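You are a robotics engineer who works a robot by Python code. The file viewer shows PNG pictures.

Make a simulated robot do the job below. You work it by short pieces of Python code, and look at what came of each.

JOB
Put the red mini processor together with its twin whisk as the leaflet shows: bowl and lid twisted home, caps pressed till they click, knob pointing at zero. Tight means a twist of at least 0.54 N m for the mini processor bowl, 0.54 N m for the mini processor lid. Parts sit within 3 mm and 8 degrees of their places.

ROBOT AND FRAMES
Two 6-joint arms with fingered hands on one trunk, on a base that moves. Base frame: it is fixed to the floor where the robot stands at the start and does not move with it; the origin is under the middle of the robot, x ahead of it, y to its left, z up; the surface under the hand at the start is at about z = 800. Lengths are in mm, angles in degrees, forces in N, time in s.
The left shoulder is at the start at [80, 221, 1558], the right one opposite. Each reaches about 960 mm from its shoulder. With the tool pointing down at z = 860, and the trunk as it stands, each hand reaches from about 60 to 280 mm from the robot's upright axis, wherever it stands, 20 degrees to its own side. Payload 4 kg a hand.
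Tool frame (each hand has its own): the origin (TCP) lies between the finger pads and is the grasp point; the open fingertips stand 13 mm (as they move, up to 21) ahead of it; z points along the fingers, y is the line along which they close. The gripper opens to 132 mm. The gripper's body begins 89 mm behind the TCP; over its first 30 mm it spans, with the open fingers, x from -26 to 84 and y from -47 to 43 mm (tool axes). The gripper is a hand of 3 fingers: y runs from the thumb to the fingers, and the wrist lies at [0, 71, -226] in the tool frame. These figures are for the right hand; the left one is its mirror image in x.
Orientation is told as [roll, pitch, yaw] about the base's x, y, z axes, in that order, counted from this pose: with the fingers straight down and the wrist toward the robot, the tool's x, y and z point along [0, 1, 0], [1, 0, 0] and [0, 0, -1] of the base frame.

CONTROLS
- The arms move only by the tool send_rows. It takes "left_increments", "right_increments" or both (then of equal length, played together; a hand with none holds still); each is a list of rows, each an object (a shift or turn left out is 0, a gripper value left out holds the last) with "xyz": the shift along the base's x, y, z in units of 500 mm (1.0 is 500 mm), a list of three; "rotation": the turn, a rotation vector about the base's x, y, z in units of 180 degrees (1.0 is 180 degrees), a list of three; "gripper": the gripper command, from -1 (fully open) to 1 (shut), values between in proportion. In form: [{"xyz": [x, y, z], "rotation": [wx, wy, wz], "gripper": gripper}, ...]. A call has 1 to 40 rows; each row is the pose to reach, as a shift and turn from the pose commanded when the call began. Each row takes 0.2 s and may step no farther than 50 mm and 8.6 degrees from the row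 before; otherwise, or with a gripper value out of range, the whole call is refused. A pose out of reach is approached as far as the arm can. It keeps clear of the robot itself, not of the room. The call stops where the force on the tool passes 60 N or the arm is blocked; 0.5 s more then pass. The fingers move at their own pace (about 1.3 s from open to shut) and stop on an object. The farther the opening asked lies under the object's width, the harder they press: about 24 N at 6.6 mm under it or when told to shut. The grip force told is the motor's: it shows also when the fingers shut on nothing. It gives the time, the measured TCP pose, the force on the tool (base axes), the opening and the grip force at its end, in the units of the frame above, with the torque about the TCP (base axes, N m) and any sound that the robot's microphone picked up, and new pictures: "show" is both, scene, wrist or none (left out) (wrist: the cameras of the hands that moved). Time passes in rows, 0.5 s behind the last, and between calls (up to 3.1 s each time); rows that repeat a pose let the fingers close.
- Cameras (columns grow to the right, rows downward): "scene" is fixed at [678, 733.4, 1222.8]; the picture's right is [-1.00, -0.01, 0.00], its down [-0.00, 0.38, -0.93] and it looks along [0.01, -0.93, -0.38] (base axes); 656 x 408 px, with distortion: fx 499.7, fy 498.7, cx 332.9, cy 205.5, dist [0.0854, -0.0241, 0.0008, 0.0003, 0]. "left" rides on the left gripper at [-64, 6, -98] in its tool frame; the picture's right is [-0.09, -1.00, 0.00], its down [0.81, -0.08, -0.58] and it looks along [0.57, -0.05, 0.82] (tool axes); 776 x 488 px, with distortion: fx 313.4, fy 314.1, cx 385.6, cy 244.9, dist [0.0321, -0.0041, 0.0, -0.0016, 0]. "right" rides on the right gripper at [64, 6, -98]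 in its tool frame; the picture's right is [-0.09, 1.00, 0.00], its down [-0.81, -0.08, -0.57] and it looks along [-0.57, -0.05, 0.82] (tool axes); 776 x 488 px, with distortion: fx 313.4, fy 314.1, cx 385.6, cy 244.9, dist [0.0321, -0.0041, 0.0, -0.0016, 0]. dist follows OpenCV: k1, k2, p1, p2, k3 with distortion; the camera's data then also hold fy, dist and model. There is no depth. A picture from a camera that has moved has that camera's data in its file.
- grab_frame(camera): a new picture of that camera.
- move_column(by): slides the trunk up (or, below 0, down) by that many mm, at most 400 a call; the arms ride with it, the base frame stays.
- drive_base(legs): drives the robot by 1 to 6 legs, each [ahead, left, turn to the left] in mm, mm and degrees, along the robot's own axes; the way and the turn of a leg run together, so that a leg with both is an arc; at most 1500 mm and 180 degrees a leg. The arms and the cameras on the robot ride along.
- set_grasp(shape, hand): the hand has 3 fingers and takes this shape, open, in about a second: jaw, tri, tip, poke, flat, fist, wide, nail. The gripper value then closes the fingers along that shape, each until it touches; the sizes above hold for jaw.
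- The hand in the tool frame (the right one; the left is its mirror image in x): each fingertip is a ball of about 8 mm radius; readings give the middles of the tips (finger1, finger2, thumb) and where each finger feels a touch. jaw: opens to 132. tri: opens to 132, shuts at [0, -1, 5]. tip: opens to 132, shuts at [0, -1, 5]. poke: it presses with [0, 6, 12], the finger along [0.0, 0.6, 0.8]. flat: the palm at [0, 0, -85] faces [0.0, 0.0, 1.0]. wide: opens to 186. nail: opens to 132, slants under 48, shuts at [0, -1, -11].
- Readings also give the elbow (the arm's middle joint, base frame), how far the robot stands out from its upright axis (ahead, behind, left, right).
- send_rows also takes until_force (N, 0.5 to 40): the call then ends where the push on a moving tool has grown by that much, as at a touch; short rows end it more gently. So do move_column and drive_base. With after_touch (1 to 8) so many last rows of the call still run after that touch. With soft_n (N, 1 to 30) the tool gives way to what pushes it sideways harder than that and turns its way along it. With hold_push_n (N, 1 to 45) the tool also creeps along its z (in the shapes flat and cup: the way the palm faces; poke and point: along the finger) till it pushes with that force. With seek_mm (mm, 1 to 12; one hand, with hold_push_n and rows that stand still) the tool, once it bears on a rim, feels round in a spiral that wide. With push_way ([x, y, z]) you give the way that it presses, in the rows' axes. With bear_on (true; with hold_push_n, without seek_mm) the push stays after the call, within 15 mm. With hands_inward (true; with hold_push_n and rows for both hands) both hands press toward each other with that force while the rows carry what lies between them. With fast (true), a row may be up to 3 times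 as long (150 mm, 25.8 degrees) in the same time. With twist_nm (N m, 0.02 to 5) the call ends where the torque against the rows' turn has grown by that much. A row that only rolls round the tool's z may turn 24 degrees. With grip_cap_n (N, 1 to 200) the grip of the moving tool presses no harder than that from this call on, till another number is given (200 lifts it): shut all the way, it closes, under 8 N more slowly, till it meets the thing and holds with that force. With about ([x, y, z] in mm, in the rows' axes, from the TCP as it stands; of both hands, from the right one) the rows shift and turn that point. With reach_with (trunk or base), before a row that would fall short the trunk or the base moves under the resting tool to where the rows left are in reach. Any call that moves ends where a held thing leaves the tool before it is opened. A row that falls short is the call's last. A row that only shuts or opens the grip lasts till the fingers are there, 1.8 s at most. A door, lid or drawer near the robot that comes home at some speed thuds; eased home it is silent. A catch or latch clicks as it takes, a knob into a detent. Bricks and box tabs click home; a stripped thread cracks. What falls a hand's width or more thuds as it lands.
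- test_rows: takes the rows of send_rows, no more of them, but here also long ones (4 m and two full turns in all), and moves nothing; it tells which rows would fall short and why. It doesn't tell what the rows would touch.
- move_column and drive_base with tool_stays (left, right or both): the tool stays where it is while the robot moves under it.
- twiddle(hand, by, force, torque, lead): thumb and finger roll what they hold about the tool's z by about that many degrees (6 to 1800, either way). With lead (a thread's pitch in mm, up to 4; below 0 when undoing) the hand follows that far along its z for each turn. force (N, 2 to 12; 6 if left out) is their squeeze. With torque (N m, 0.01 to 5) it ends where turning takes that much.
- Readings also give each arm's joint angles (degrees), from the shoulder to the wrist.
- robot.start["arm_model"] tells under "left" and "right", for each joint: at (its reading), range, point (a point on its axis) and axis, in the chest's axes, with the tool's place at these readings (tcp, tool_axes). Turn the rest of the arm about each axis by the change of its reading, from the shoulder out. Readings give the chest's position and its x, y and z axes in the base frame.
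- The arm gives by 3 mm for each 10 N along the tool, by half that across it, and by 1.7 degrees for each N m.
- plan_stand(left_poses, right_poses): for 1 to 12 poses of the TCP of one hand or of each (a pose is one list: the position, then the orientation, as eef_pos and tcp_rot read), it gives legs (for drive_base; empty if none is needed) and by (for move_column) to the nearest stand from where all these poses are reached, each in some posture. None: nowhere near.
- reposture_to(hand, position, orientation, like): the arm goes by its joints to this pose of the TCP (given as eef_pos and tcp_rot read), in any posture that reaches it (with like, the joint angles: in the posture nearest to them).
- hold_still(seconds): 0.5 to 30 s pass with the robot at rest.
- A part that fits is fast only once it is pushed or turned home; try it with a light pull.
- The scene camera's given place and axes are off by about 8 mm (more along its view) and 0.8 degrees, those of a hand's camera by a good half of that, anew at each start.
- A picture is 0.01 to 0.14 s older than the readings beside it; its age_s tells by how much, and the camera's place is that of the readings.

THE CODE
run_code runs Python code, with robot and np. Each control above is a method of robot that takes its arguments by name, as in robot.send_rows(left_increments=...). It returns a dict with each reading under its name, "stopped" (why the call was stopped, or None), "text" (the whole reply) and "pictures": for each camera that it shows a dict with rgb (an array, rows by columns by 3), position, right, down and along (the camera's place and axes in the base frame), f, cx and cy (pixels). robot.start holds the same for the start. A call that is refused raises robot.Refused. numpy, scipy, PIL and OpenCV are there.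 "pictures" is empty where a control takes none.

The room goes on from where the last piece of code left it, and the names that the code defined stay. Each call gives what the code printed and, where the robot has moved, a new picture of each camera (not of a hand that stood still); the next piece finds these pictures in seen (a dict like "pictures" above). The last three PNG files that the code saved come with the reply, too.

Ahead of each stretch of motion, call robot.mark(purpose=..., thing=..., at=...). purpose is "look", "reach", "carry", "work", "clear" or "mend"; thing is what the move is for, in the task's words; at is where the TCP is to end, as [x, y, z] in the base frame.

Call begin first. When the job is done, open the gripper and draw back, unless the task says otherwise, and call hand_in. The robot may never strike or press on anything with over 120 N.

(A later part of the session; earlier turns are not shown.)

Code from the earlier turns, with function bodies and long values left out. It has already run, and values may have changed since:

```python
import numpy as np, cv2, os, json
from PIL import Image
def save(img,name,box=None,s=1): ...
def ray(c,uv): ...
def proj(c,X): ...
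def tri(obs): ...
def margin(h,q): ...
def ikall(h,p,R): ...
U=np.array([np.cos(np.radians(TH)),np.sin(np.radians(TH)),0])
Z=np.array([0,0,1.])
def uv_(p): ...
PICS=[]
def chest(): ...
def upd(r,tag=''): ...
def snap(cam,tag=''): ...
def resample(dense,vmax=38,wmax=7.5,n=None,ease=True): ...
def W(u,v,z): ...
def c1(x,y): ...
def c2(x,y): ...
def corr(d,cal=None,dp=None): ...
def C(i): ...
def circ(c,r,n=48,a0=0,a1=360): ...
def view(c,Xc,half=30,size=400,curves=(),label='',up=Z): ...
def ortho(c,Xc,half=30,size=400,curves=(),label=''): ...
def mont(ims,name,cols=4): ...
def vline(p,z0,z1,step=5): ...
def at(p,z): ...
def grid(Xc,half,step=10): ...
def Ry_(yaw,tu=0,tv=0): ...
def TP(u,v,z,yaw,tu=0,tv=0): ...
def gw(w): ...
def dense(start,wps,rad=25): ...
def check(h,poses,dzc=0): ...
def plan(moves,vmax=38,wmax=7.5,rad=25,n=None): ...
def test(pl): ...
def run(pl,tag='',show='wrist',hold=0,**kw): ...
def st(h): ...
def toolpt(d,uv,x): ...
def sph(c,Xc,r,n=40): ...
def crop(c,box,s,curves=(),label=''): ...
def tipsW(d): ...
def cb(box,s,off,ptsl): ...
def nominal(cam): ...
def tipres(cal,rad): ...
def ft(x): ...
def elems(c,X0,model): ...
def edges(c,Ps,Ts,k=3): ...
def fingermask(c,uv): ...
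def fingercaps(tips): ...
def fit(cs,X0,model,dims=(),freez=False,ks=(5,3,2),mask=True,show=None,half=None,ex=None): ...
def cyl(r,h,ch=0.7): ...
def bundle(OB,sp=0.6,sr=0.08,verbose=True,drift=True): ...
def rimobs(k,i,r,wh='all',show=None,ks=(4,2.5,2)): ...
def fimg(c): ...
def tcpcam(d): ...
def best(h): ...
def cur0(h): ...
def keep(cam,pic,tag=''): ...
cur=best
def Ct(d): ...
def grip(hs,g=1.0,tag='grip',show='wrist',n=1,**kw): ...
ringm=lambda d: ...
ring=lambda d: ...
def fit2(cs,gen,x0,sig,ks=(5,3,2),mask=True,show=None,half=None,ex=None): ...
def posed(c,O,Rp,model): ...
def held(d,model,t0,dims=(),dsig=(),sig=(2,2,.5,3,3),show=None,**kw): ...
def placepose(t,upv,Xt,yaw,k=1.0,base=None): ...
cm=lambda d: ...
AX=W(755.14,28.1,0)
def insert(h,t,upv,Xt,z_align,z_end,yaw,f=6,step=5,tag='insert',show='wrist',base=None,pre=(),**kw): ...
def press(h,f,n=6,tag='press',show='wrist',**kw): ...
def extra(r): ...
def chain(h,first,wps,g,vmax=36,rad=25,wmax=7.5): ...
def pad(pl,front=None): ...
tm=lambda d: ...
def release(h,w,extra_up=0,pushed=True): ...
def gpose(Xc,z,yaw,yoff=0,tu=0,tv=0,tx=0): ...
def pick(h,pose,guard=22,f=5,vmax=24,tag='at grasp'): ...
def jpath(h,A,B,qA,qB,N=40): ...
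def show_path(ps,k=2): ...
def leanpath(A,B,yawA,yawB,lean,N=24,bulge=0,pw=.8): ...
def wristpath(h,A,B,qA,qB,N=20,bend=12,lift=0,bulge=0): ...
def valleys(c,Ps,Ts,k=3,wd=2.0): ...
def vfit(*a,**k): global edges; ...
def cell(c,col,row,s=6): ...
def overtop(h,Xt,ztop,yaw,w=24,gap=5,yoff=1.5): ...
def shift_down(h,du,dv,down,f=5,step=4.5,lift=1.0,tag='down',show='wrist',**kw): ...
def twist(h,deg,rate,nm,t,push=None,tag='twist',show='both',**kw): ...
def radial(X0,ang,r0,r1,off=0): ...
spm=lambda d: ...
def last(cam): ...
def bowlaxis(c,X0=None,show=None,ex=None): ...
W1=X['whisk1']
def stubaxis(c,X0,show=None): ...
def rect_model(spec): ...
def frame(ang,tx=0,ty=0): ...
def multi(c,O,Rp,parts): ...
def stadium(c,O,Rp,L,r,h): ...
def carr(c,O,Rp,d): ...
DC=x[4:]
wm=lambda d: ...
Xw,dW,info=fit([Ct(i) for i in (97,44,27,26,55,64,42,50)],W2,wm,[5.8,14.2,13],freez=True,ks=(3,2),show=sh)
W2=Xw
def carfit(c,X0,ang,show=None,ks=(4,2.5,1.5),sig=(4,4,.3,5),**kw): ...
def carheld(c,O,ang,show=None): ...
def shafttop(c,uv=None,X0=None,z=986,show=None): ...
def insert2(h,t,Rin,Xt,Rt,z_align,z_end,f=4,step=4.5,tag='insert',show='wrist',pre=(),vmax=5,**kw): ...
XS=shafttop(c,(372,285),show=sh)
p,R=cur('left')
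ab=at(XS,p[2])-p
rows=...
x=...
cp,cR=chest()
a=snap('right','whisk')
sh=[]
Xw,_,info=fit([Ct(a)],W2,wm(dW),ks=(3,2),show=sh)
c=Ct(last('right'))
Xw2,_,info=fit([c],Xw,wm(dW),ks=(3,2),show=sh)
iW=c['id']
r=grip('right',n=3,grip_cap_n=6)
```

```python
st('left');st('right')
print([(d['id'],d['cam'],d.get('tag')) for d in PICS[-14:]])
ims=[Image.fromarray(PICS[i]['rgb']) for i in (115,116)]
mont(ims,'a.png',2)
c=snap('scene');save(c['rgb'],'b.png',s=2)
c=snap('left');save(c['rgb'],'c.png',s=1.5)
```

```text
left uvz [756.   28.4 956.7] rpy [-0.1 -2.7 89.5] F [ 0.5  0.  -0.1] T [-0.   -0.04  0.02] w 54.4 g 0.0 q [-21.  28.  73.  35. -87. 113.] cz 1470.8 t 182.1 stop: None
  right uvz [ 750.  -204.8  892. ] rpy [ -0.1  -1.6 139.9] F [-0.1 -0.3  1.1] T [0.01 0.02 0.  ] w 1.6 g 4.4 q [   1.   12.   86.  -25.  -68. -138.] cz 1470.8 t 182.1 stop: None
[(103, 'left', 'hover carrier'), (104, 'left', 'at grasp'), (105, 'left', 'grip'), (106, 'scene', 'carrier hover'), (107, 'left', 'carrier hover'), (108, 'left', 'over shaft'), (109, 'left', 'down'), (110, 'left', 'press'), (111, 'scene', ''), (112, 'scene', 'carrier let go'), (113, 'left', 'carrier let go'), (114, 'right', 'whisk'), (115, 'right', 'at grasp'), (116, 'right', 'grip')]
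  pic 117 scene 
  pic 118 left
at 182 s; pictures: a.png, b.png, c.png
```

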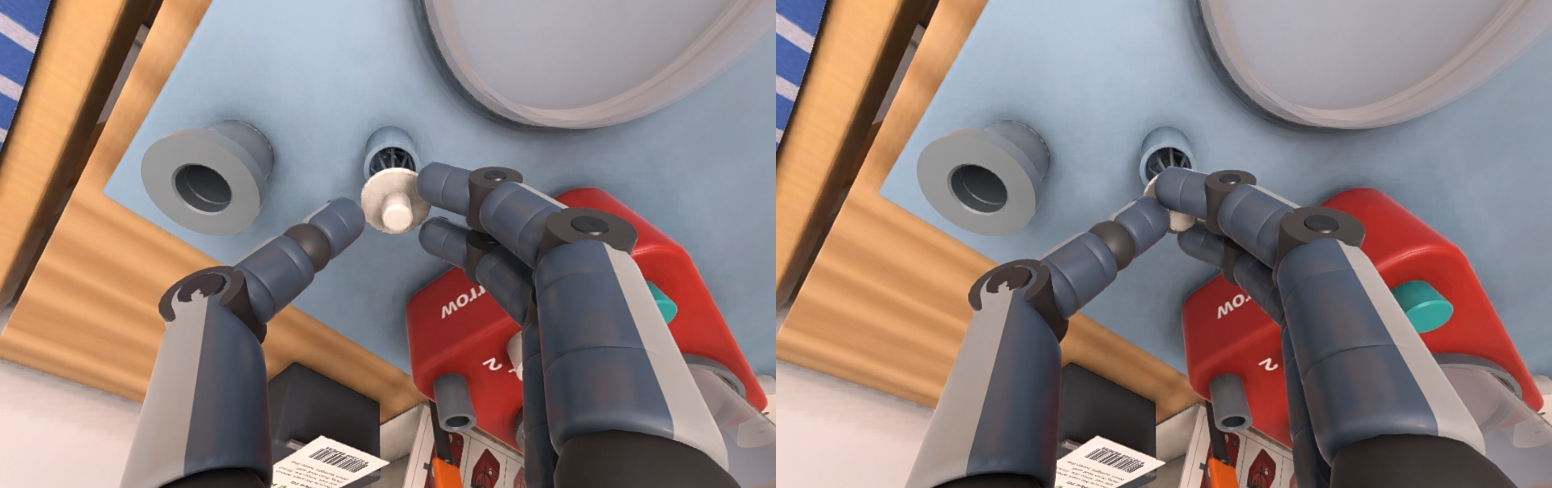

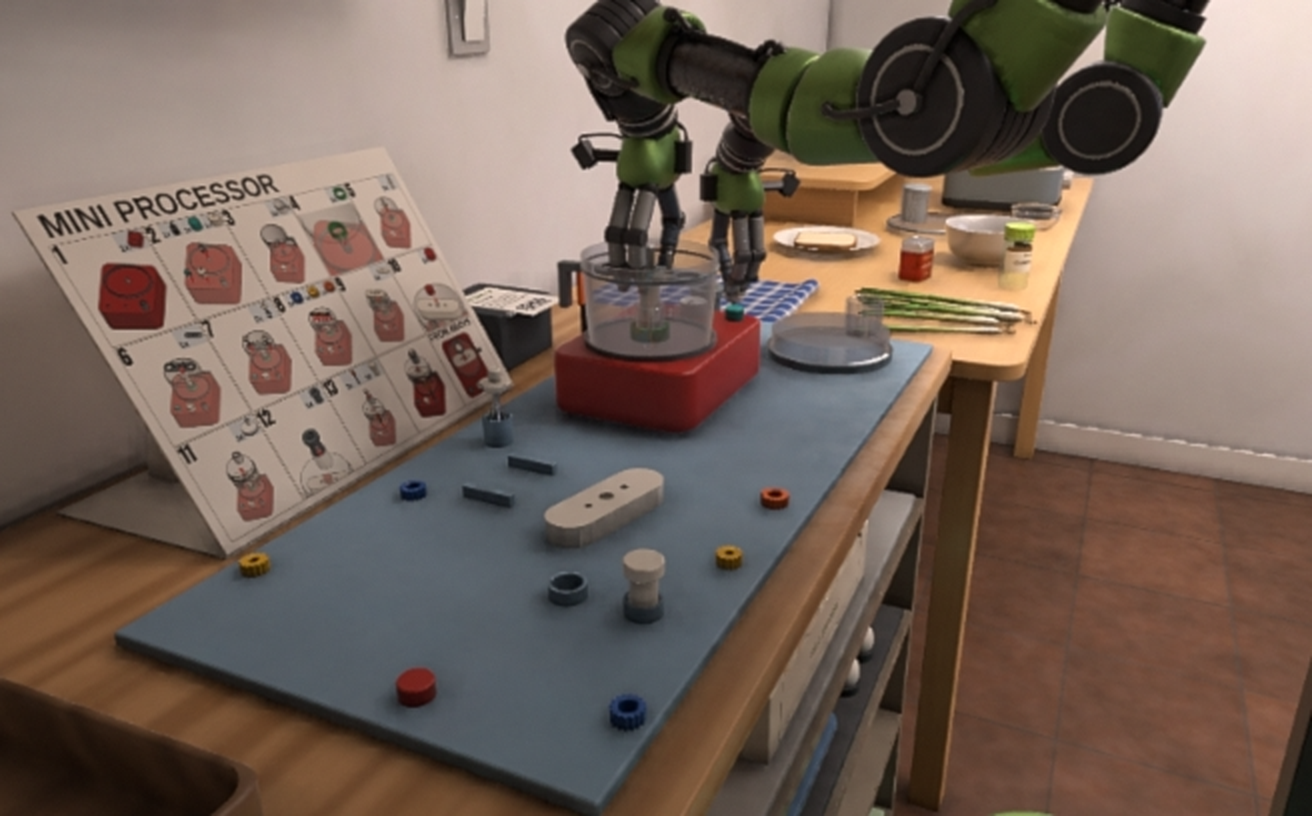

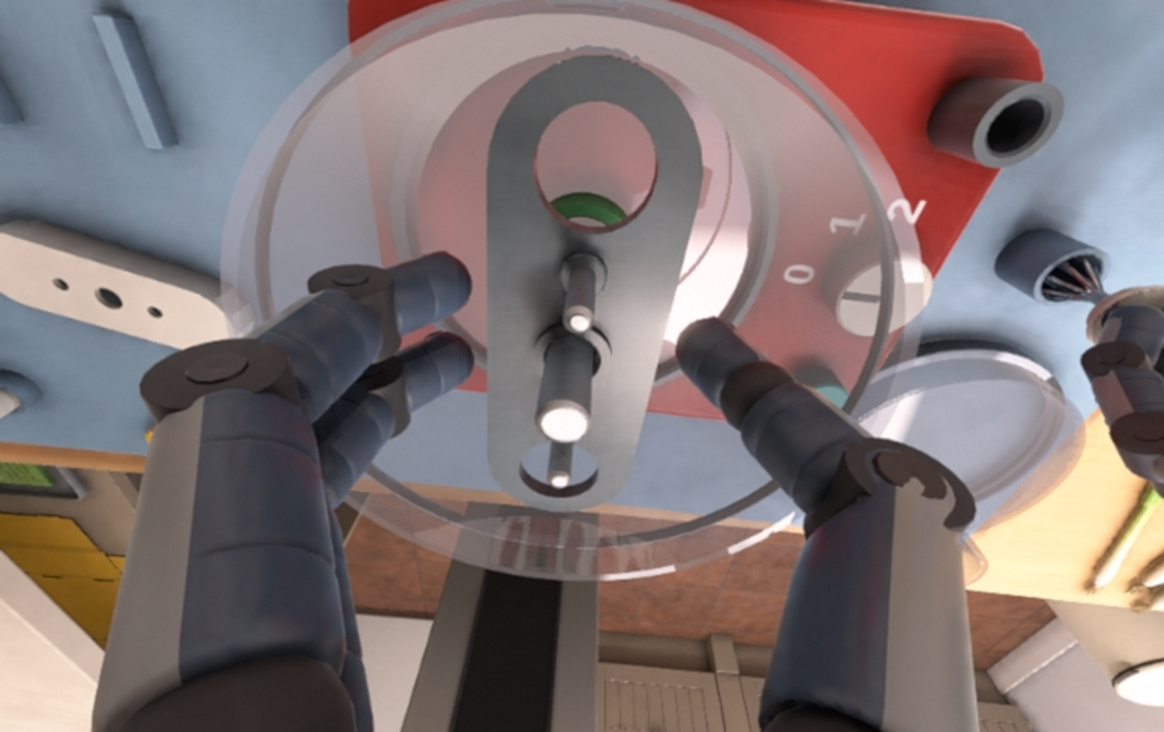

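```python
robot.mark(purpose='carry',thing='whisk',at=[float(a) for a in cur('right')[0]+Z*70])
r=upd(robot.move_column(by=70),'lift');extra(r);st('left');st('right');print(r['right_fingertips'],r.get('right_touch'))
cr=snap('right','lifted');cl=snap('left','lifted');cs=snap('scene','lifted')
p,R=cur('right')
mont([view(C(cl['id']),p-Z*30,60,500),view(C(cs['id']),p-Z*30,60,500),view(Ct(cr['id']),p-Z*25,45,500)],'a.png',3)
```

```text
left uvz [ 756.8   27.8 1027.2] rpy [ 0.  -2.7 89.5] F [-0.4 -0.1 -0.4] T [-0.03 -0.   -0.01] w 54.4 g 0.1 q [-21.  28.  73.  35. -87. 113.] cz 1538.4 t 183.5 stop: None
  right uvz [ 750.  -202.9  960. ] rpy [ -0.1  -1.6 139.8] F [0.  0.9 1.2] T [-0.   -0.02  0.01] w 1.2 g 4.0 q [   1.   12.   86.  -25.  -68. -138.] cz 1538.4 t 183.5 stop: None
[[12.3, 4.1, 2.9], [-11.6, 11.1, 5.0], [-0.2, -8.5, 3.4]] [[4.9, 4.8, 3.9], [-5.8, 7.7, 4.9], [0.7, -0.8, 5.4]]
  pic 119 right lifted
  pic 120 left lifted
  pic 121 scene lifted
at 184 s; pictures: scene, right, left, a.png
```

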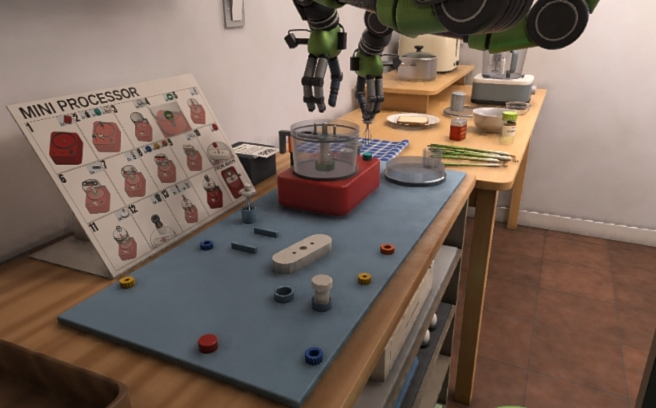

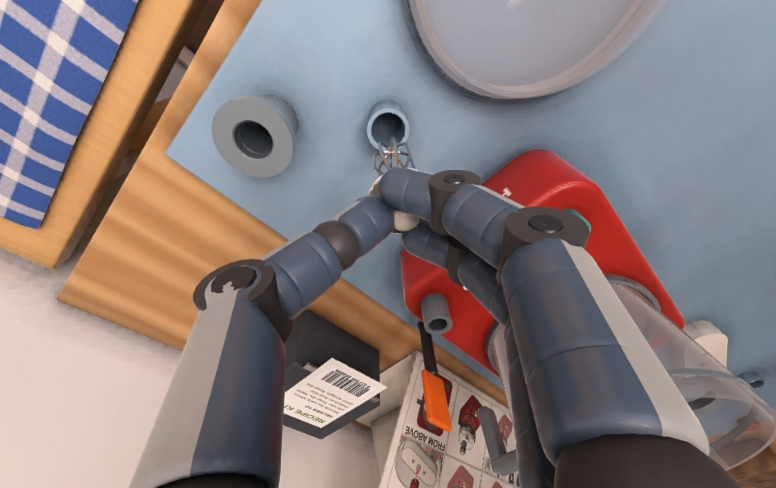

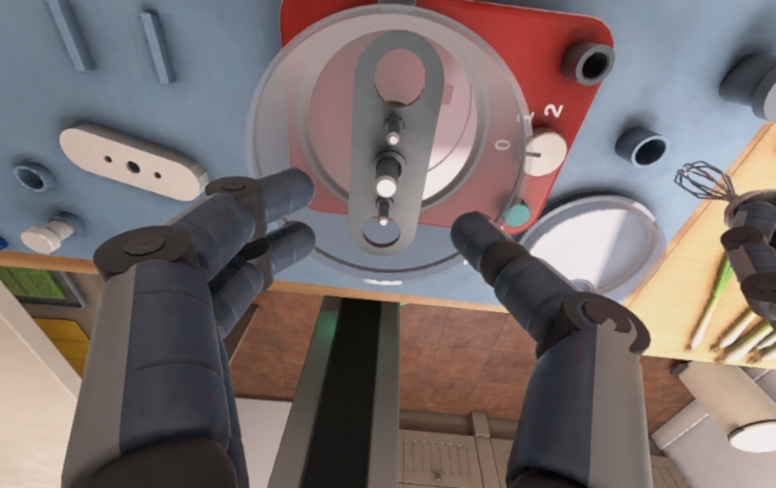

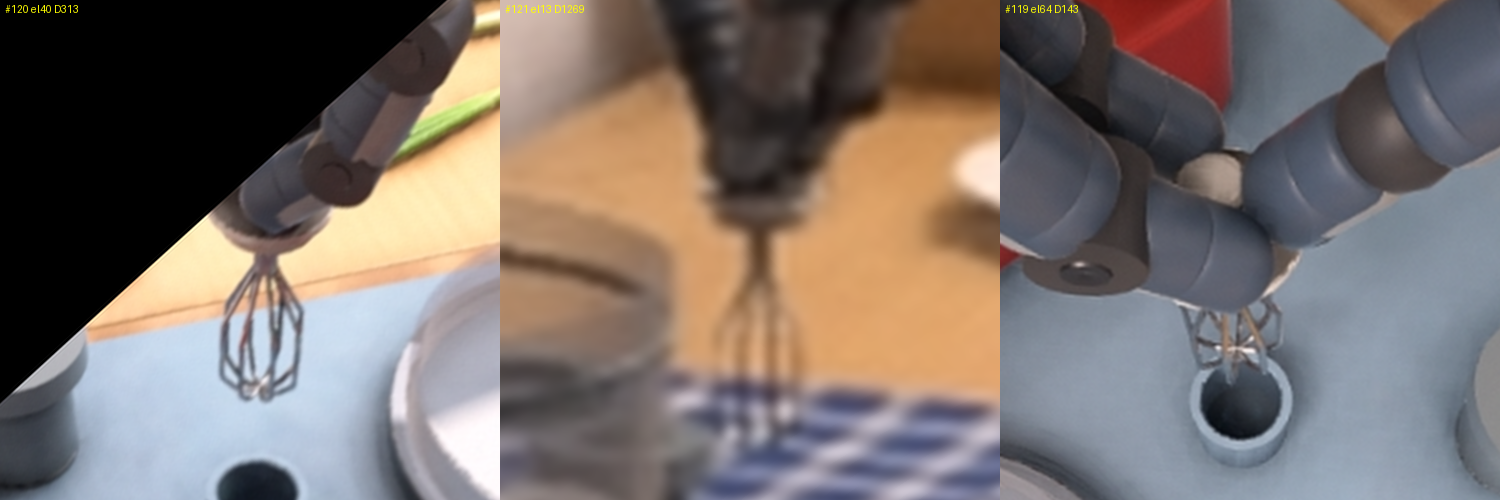

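```python
def unview(c,Xc,half,size,px,up=Z):
    o=np.array(c['position']);d=np.array(Xc)-o;D=np.linalg.norm(d);d=d/D
    ex=np.cross(d,up if abs(d@up)<0.995 else U);ex/=np.linalg.norm(ex);ey=np.cross(d,ex);s=size/(2*half)
    P=Xc+ex*(px[0]/s-half)+ey*(px[1]/s-half);return proj(c,np.atleast_2d(P))[0]
c=Ct(119);p,R=c['hp'],c['hR']
tb=np.array([-.9,4.8,79.]);tt=np.array([-.9,4.8,2.])
Pb=p+R@tb;Pt=p+R@tt
def ring(P,R,r,n=36): a=np.linspace(0,2*np.pi,n);return P+r*(np.outer(np.cos(a),R[:,0])+np.outer(np.sin(a),R[:,1]))
cv=[ring(Pt,R,5.9),ring(Pt+R[:,2]*12.3,R,15),[Pb]]
ims=[view(c,Pb,20,500,cv),view(c,Pt+R[:,2]*8,25,500,cv),view(C(120),Pb-R[:,2]*25,45,500,cv),view(C(121),Pb-R[:,2]*35,50,500,cv)]
sh=[];O,ang=carfit(Ct(120),at(AX,959),-1,show=sh)
mont(ims+sh,'a.png',3)
```

```text
carrier [756.35  27.28 959.12] -1.1 n=164 med=0.23 inl=0.91
at 184 s; pictures: a.png
```

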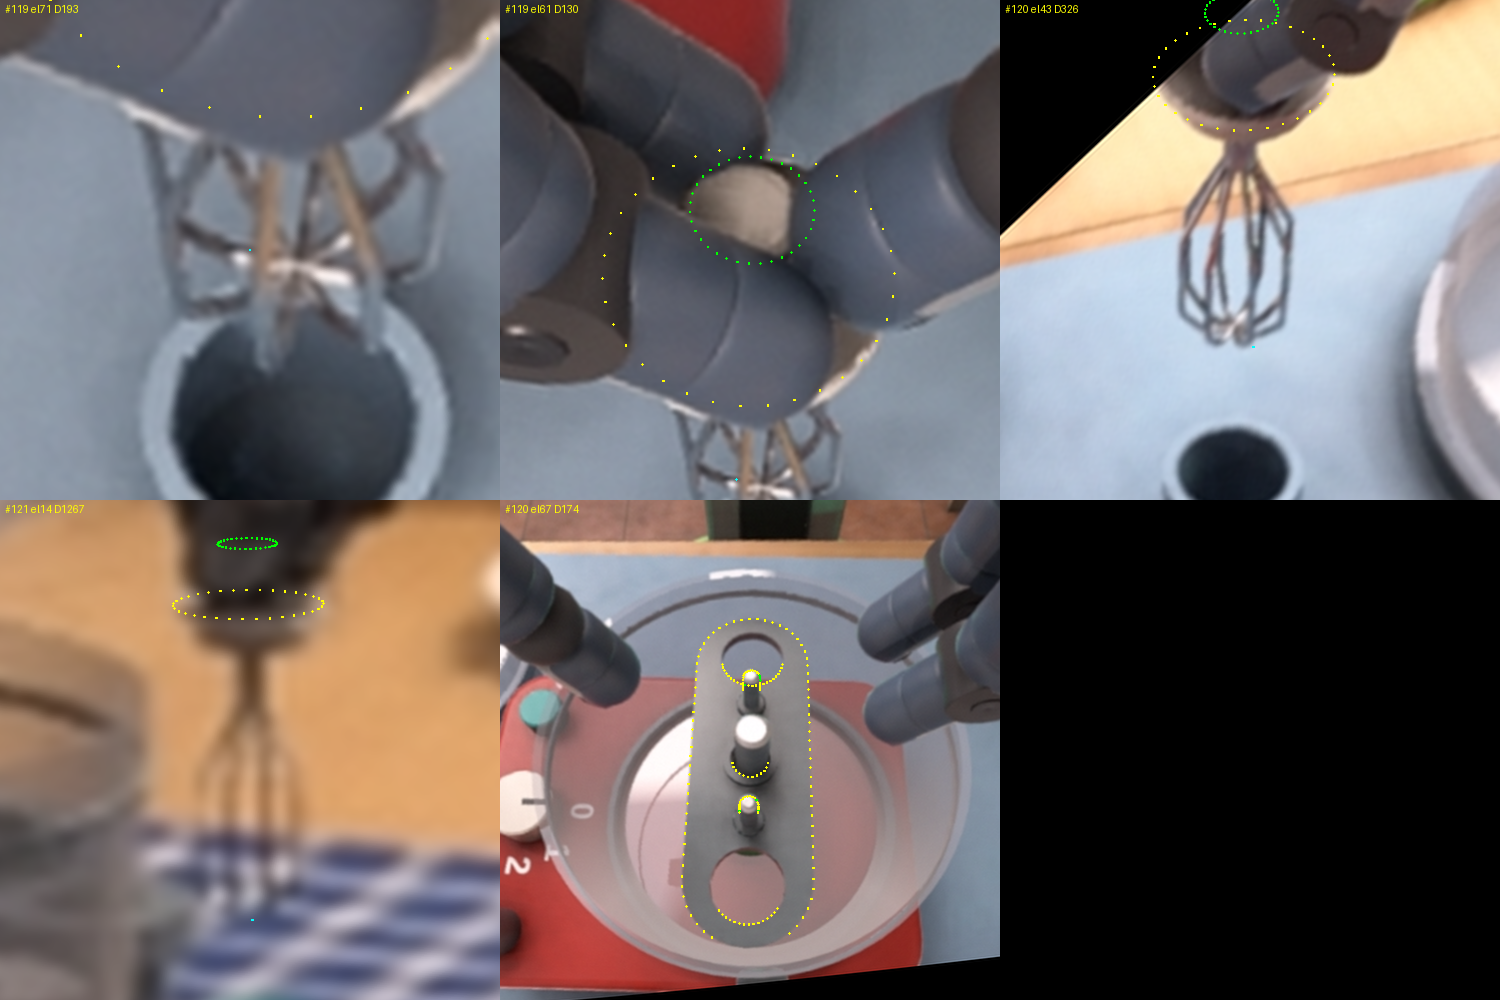

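```python
uvb=unview(c,Pb,20,500,(297,265))
def toolpt(c,uv,z):
    d=c['hR'].T@ray(c,uv);o=c['hR'].T@(c['position']-c['hp']);return o+d*(z-o[2])/d[2]
for z in (74,76,78): print(toolpt(c,uvb,z))
Xb,e=tri([(c,uvb),(C(120),unview(C(120),Pb-R[:,2]*25,45,500,(232,326))),(C(121),unview(C(121),Pb-R[:,2]*35,50,500,(251,402)))]);print(R.T@(Xb-p),e)
# paths
hole_n=AX-44.05*frame(-1.1)[:,0];hole_f=AX+44.05*frame(-1.1)[:,0];print(uv_(hole_n),uv_(hole_f),AX)
for yaw in (98,105,110,120):
    for z in (1075,1050,1000,976):
        print(yaw,z,check('right',[(a,b) for a,b in resample(dense(cur('right'),[(at(hole_n,z),Ry_(yaw))]),38,7.5)]))
for yaw in (120,140,160):
    for z in (950,892):
        print('L',yaw,z,check('left',[(a,b) for a,b in resample(dense(cur('left'),[TP(845.6,190.7,z,yaw)]),38,7.5)]))
```

```text
[ 1.72  1.05 74.  ]
[ 1.03  1.01 76.  ]
[ 0.35  0.97 78.  ]
[ 0.89  0.54 76.45] [np.float64(0.8), np.float64(1.1), np.float64(0.1)]
[711.1   28.95   0.  ] [799.18  27.25   0.  ] [ 698.8  -287.58    0.  ]
98 1075 margin -1 err 13.3 qend [ -28.   25.   85.  -43. -116.  -89.]
98 1050 margin -1 err 0.2 qend [ -28.   24.   83.  -42. -116.  -86.]
98 1000 margin 5 err 0.0 qend [ -28.   23.   76.  -40. -110.  -80.]
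98 976 margin 8 err 0.0 qend [ -28.   23.   72.  -39. -107.  -77.]
105 1075 margin 0 err 0.1 qend [ -29.   24.   87.  -44. -115.  -94.]
105 1050 margin 3 err 0.2 qend [ -29.   23.   85.  -42. -112.  -91.]
105 1000 margin 9 err 0.2 qend [ -29.   22.   78.  -41. -106.  -86.]
105 976 margin 12 err 0.2 qend [ -29.   22.   74.  -40. -103.  -83.]
110 1075 margin 3 err 0.1 qend [ -29.   23.   89.  -43. -112.  -98.]
110 1050 margin 6 err 0.1 qend [ -29.   22.   86.  -42. -109.  -95.]
110 1000 margin 12 err 0.2 qend [ -29.   21.   79.  -41. -103.  -90.]
110 976 margin 15 err 0.2 qend [ -29.   21.   75.  -40. -100.  -87.]
120 1075 margin 8 err 0.1 qend [ -29.   21.   92.  -42. -107. -106.]
120 1050 margin 11 err 0.1 qend [ -29.   20.   89.  -41. -104. -103.]
120 1000 margin 17 err 0.1 qend [-29.  19.  82. -40. -98. -98.]
120 976 margin 20 err 0.1 qend [-29.  19.  78. -40. -95. -96.]
L 120 950 margin 30 err 0.2 qend [ -4.  33.  51.  36. -64. 114.]
L 120 892 margin 17 err 0.1 qend [ -4.  40.  29.  42. -53. 102.]
L 140 950 margin 31 err 0.1 qend [ -6.  30.  57.  26. -55. 137.]
L 140 892 margin 29 err 0.0 qend [ -6.  34.  41.  32. -44. 128.]
L 160 950 margin 8 err 0.2 qend [ -8.  28.  61.  10. -49. 164.]
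L 160 892 margin 12 err 0.0 qend [ -8.  31.  45.  13. -37. 160.]
at 184 s; pictures: none, as the robot has not moved
```

```python
wt=np.array([-.9,4.8,4.3]);wb=np.array([.95,.8,76.4]);wup=(wt-wb)/np.linalg.norm(wt-wb)
w_bot=wt-wup*75;w_fl=wt-wup*12   # lower end, underside of the flange (tool frame)
print(w_bot,w_fl)
for yaw,zb in ((110,985),(106,985),(104,965),(100,960),(98,940),(95,897)):
    ps=placepose(w_bot,wup,at(hole_n,zb),yaw);print(yaw,zb,uv_(ps[0]).round(1),check('right',resample(dense(cur('right'),[ps]),38,7.5)))
hov=placepose(w_bot,wup,at(hole_n,985),110)
wr=[TP(748,-185,1015,137),TP(728,-85,1080,122),(hov[0]+W(2,-25,14),hov[1]),hov]
wl=[TP(775,75,1035,100),TP(835,175,985,132),gpose(W(845.6,190.7,0),935,140,2.5,tx=-1.5)]
pl=plan({'right':(wr,None),'left':(wl,gw(36))},vmax=32,rad=24)
test(pl)
for (a,Ra),(b,Rb) in zip(pl['right'][0],pl['left'][0]): print(uv_(a+Ra@w_bot).round(0),np.linalg.norm((a+Ra@w_bot-AX)[:2]).round(0),uv_(b).round(0))
```

```text
[ 1.02  0.65 79.16] [-0.59  4.14 16.28]
110 985 [ 711.9   23.9 1064. ] margin 5 err 0.1 qend [ -27.   21.   90.  -39. -110.  -97.]
106 985 [ 711.5   23.8 1064. ] margin 3 err 0.1 qend [ -27.   22.   89.  -40. -112.  -94.]
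104 965 [ 711.3   23.8 1044. ] margin 4 err 0.1 qend [ -27.   21.   87.  -39. -111.  -90.]
100 960 [ 711.    23.8 1039. ] margin 3 err 0.2 qend [ -27.   22.   85.  -39. -112.  -86.]
98 940 [ 710.8   23.8 1019. ] margin 4 err 0.2 qend [ -27.   22.   82.  -38. -111.  -82.]
95 897 [710.5  23.8 976. ] margin 8 err 0.0 qend [ -27.   22.   75.  -36. -107.  -75.]
right 12 margin 5 err 0.2 qend [ -27.   21.   90.  -39. -110.  -97.]
left 12 margin 29 err 0.2 qend [ -6.  32.  52.  26. -53. 136.]
every row is in reach
[ 747. -198.  894.] 226.0 [ 760.   37. 1029.]
[ 747. -189.  920.] 218.0 [ 769.   58. 1032.]
[ 744. -173.  942.] 202.0 [ 778.   79. 1031.]
[ 740. -151.  958.] 180.0 [ 788.   97. 1024.]
[ 735. -128.  973.] 157.0 [ 798.  113. 1016.]
[ 731. -105.  988.] 135.0 [ 808.  130. 1008.]
[726. -79. 998.] 111.0 [818. 147. 999.]
[ 721.  -50. 1000.] 85.0 [828. 163. 990.]
[717. -21. 999.] 63.0 [837. 176. 974.]
[713.   5. 995.] 48.0 [843. 183. 955.]
[712.  21. 989.] 44.0 [846. 187. 942.]
[711.  29. 985.] 44.0 [848. 189. 935.]
at 184 s; pictures: scene
```

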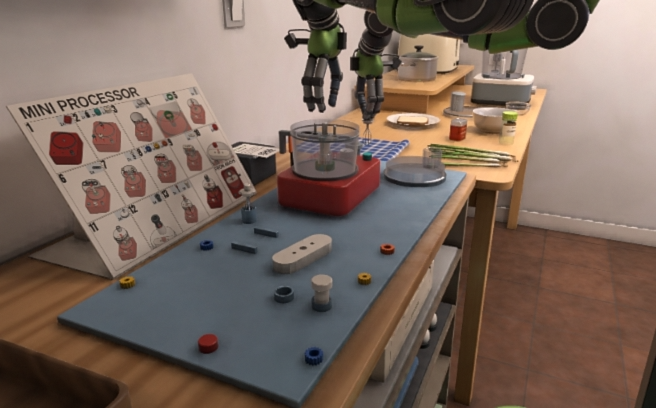

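```python
robot.mark(purpose='carry',thing='whisk',at=[float(a) for a in hov[0]])
r=run(pl,'whisk hover',show='both');print(r['right_fingertips'],r.get('right_touch'))
cr=Ct(last('right'));cl=Ct(last('left'));p,R=cr['hp'],cr['hR']
sh=[];O,ang=carfit(cr,at(AX,959),-1,show=sh)
Pb=p+R@wb
sh.append(view(cr,Pb,25,500,[[Pb]]))
Xw,d,info=fit([cl],W(845.6,190.7,889.4),wm(dW),show=sh);print('whisk1',uv_(Xw),info)
sh.append(view(C(last('scene')),Pb,60,500,[[Pb],circ(at(hole_n,959),12.2)]))
mont(sh,'a.png',4)
```

```text
pic 122 scene whisk hover
  pic 123 right whisk hover
  pic 124 left whisk hover
  right uvz [ 711.2   22.7 1064.6] rpy [ -1.4  -3.1 110.5] F [-0.8  0.6 -0.1] T [-0.01 -0.03 -0.01] w 1.1 g 4.0 q [ -27.   21.   92.  -40. -110.  -98.] cz 1538.0 t 187.3 stop: None
  left uvz [849.1 190.5 934.2] rpy [ -0.2  -1.7 140.2] F [-0.1  0.5  0. ] T [-0.03 -0.01  0.03] w 37.0 g 0.0 q [ -6.  31.  54.  26. -54. 136.] cz 1538.0 t 187.3 stop: None
[[12.3, 4.1, 2.9], [-11.6, 11.1, 5.0], [-0.2, -8.5, 3.4]] [[5.4, 4.8, 3.5], [-5.9, 7.4, 4.8], [-0.1, -0.8, 4.8]]
carrier [754.86  27.87 959.06] -0.7 n=50 med=0.18 inl=0.92
whisk1 [846.79 190.81 889.4 ] n=75 med=0.26 inl=0.84
at 187 s; pictures: scene, right, left, a.png
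```

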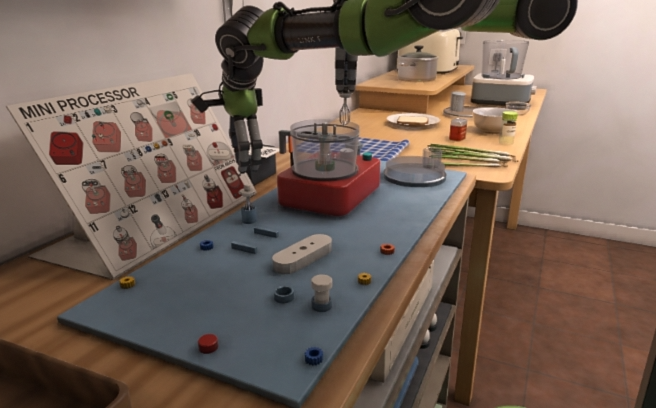

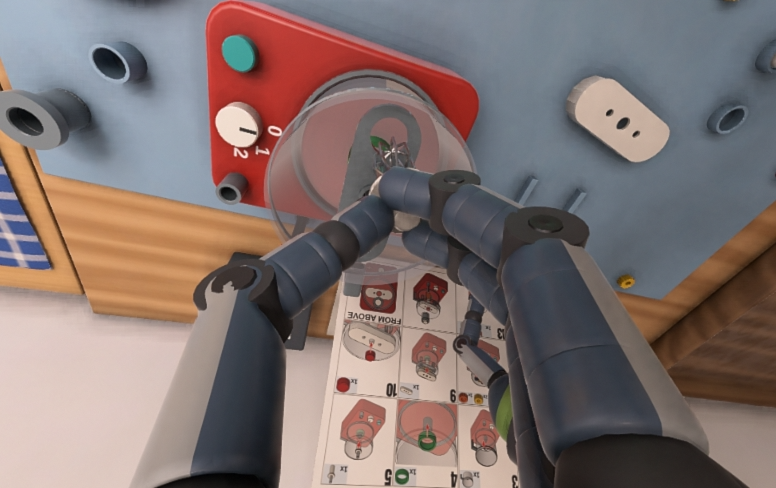

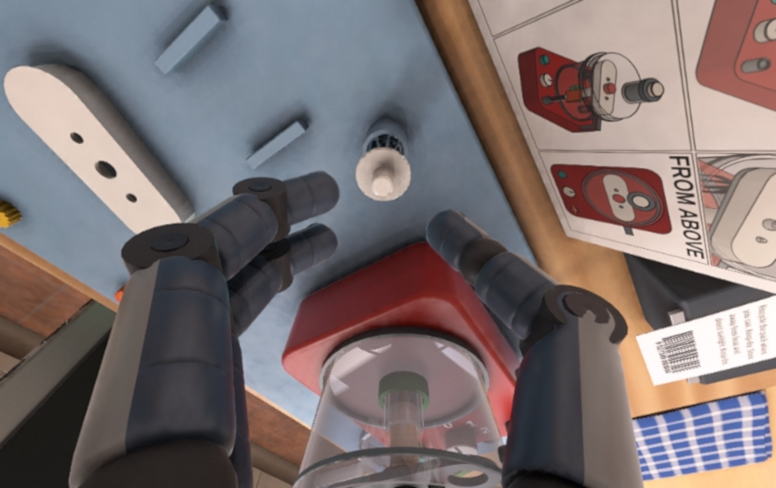

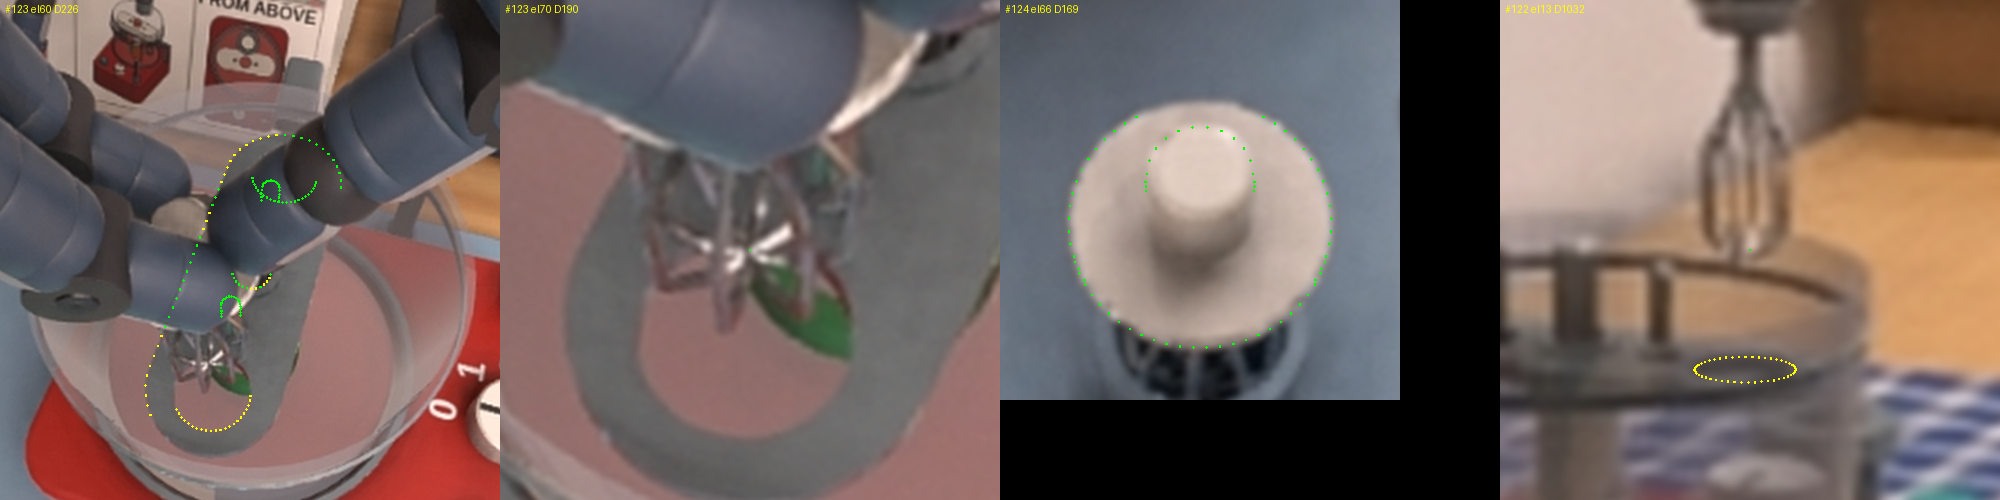

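```python
uvb=unview(cr,Pb,25,500,(241,252));wb=toolpt(cr,uvb,76.4);print(wb)
wup=(wt-wb)/np.linalg.norm(wt-wb);w_bot=wt-wup*75;w_fl=wt-wup*12
hole_n=O-44.05*frame(ang)[:,0];print(uv_(hole_n))
ps=[]
for zb in np.arange(981,908,-4.8):
    yaw=np.interp(zb,[908,960,985],[96,101,110]);ps.append(placepose(w_bot,wup,at(hole_n,zb),yaw))
pl={'right':(ps,[None]*len(ps))}
if test(pl):
    robot.mark(purpose='carry',thing='whisk',at=[float(a) for a in ps[-1][0]])
    r=run(pl,'whisk in',show='both',until_force=3);print(r['right_fingertips'],r.get('right_touch'))
    cr=Ct(last('right'));p,R=cr['hp'],cr['hR'];print('flange at',uv_(p+R@w_fl))
    sh=[];O,ang=carfit(cr,O,ang,show=sh)
    sh.append(view(cr,at(hole_n,962),30,500,[circ(at(hole_n,959),12.25),ring(p+R@w_fl,R,15)]))
    sh.append(view(C(last('scene')),at(hole_n,950),60,500,[circ(at(hole_n,959),12.2)]))
    cl=snap('left');sh.append(view(C(cl['id']),at(hole_n,950),60,500,[circ(at(hole_n,959),12.2)]))
    mont(sh,'a.png',4)
```

```text
[ 1.26  1.68 76.4 ]
[710.81  28.44 959.06]
right 16 margin 3 err 0.2 qend [ -27.   21.   77.  -37. -108.  -77.]
every row is in reach
  pic 125 scene whisk in
  pic 126 right whisk in
  right uvz [710.7  23.  989.3] rpy [-1.5 -2.3 96. ] F [-1.3 -0.9 -0.4] T [-0.01 -0.    0.  ] w 1.1 g 4.4 q [ -27.   21.   78.  -38. -109.  -77.] cz 1538.0 t 191.0 stop: None
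[[12.3, 4.1, 2.9], [-11.6, 11.1, 5.0], [-0.2, -8.5, 3.4]] [[5.0, 5.0, 4.0], [-6.5, 8.1, 6.0], [1.0, -0.6, 4.7]]
flange at [711.16  28.03 973.2 ]
carrier [757.23  27.74 959.24] -1.1 n=108 med=0.43 inl=0.79
  pic 127 left
at 191 s; pictures: scene, right, a.png
```

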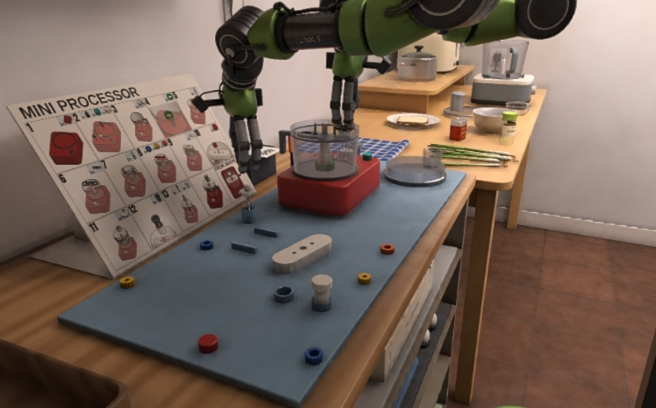

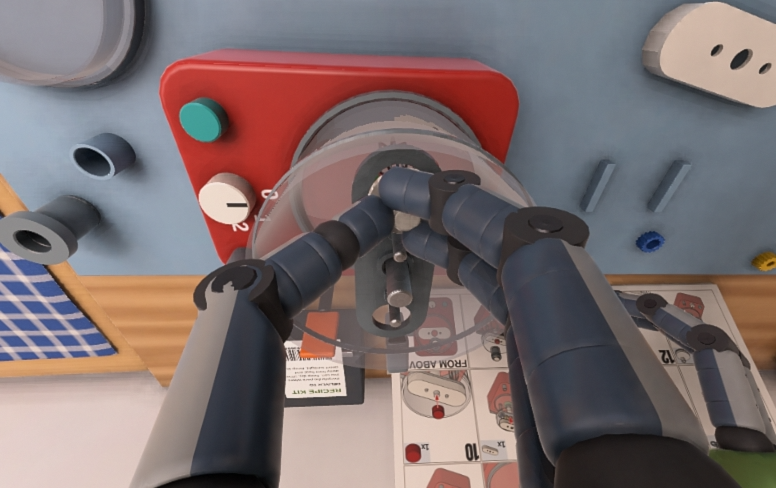

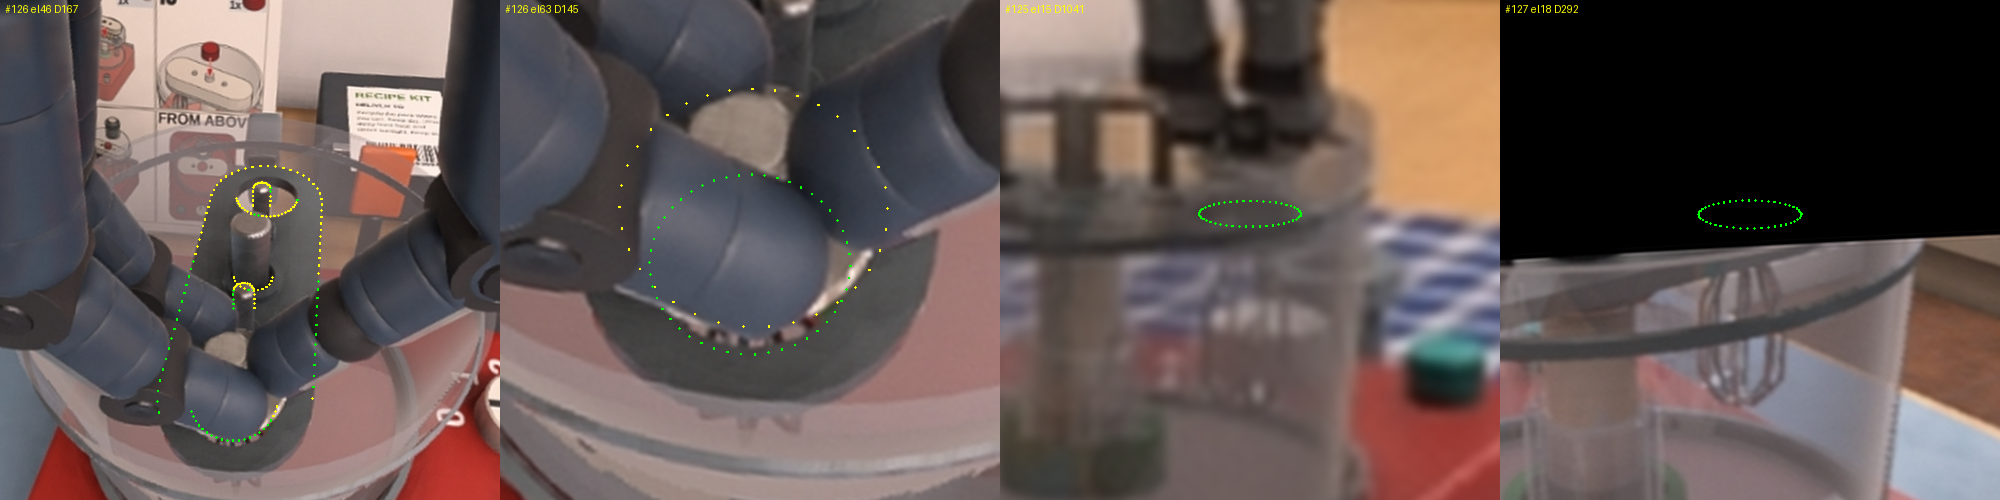

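```python
h2=O-44.05*frame(ang)[:,0];print(uv_(h2))
pf=p+R@w_fl
ims=[ortho(cr,at(h2,959),26,700,[circ(at(h2,959),12.25),stadium(cr,O,frame(ang),DC[0],DC[1],0)[0]]),ortho(cr,pf+Z*2,22,700,[circ(pf+Z*2,15),circ(pf+Z*14.3,5.9)])]
mont(ims,'a.png',2)
save(cr['rgb'],'b.png',(340,130,470,270),8)
```

```text
[713.19  28.58 959.24]
at 191 s; pictures: a.png, b.png
```

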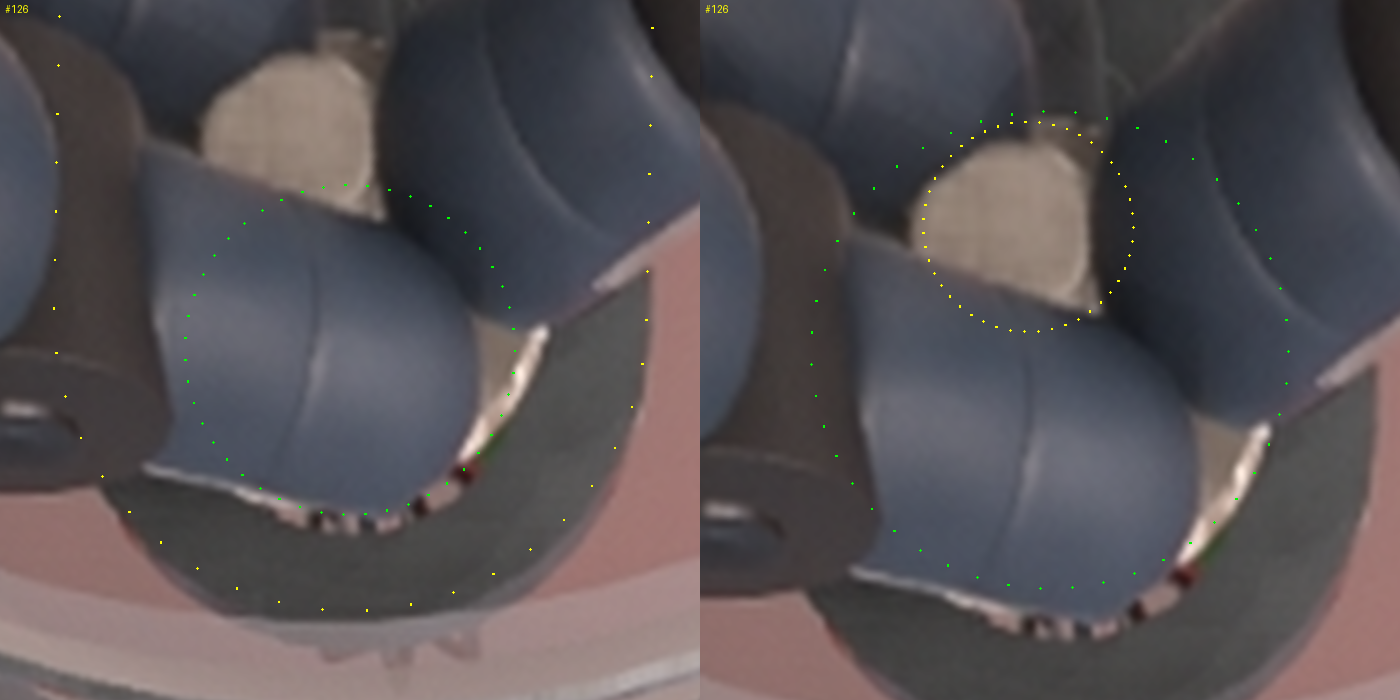

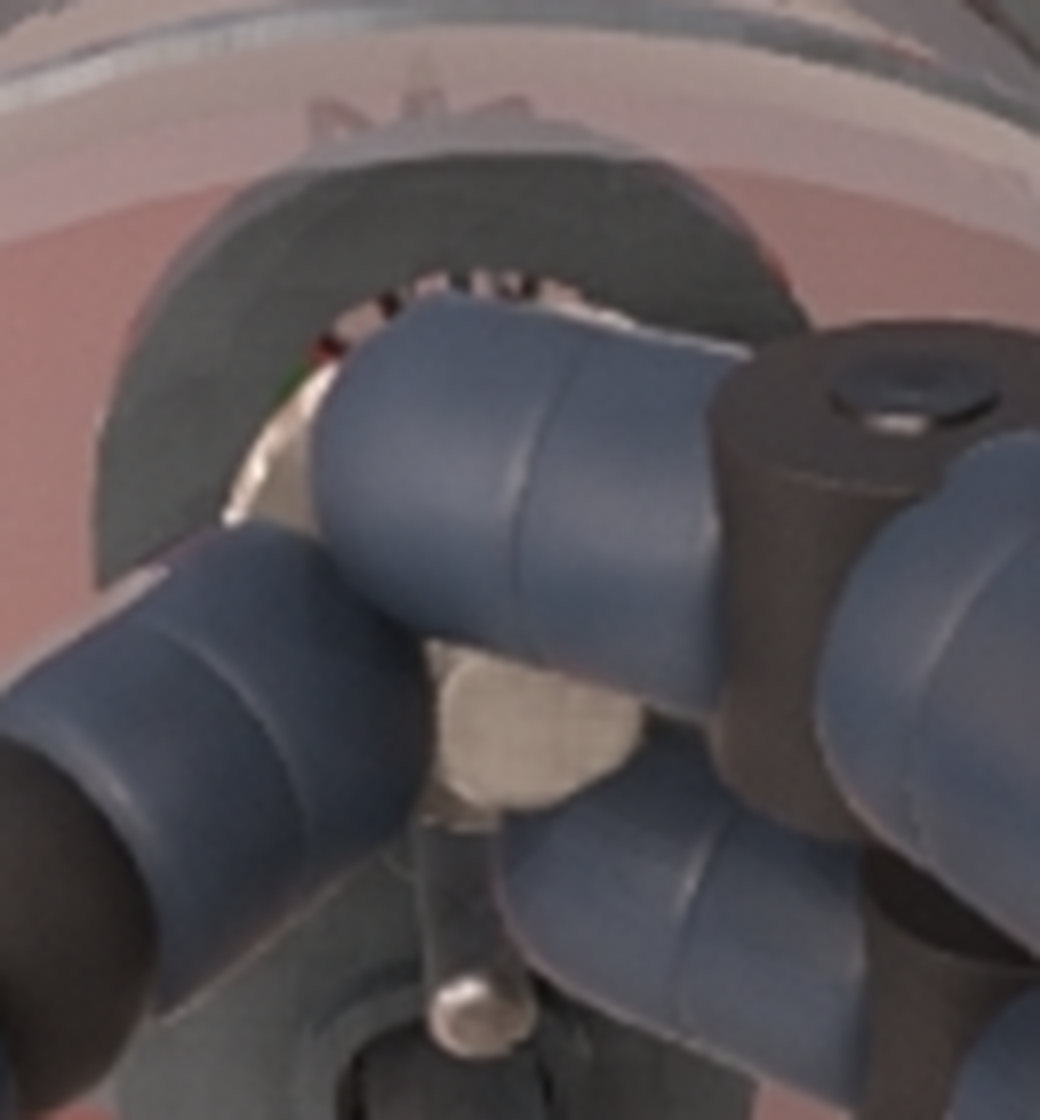

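```python
r=shift_down('right',0.8,0.3,16.5,f=3,step=3.5,lift=0,tag='whisk seat',show='both');print(r['right_fingertips'],r.get('right_touch'))
cr=Ct(last('right'));p,R=cr['hp'],cr['hR'];print('flange at',uv_(p+R@w_fl))
sh=[];O,ang=carfit(cr,O,ang,show=sh)
sh.append(view(cr,at(hole_n,962),30,500,[circ(at(hole_n,959),12.25),ring(p+R@w_fl,R,15)]))
sh.append(view(C(last('scene')),at(hole_n,950),60,500,[circ(at(hole_n,959),12.2)]))
cl=snap('left');sh.append(view(C(cl['id']),at(hole_n,930),50,500,[circ(at(hole_n,959),12.2)]))
mont(sh,'a.png',4)
```

```text
pic 128 scene whisk seat
  pic 129 right whisk seat
  right uvz [712.4  24.4 972.8] rpy [-1.6 -2.4 96. ] F [-0.9 -0.4  2.2] T [-0.   -0.01  0.04] w 1.1 g 4.7 q [ -27.   21.   75.  -37. -107.  -76.] cz 1538.1 t 192.8 stop: None
[[12.3, 4.1, 2.9], [-11.6, 11.1, 5.0], [0.2, -6.6, 2.4]] [[4.1, 4.7, 4.0], [-6.9, 7.8, 5.7], [-1.1, -2.4, 7.0]]
flange at [712.89  29.39 956.78]
carrier [757.06  28.16 959.23] 0.7 n=61 med=0.51 inl=0.59
  pic 130 left
at 193 s; pictures: scene, right, a.png
```

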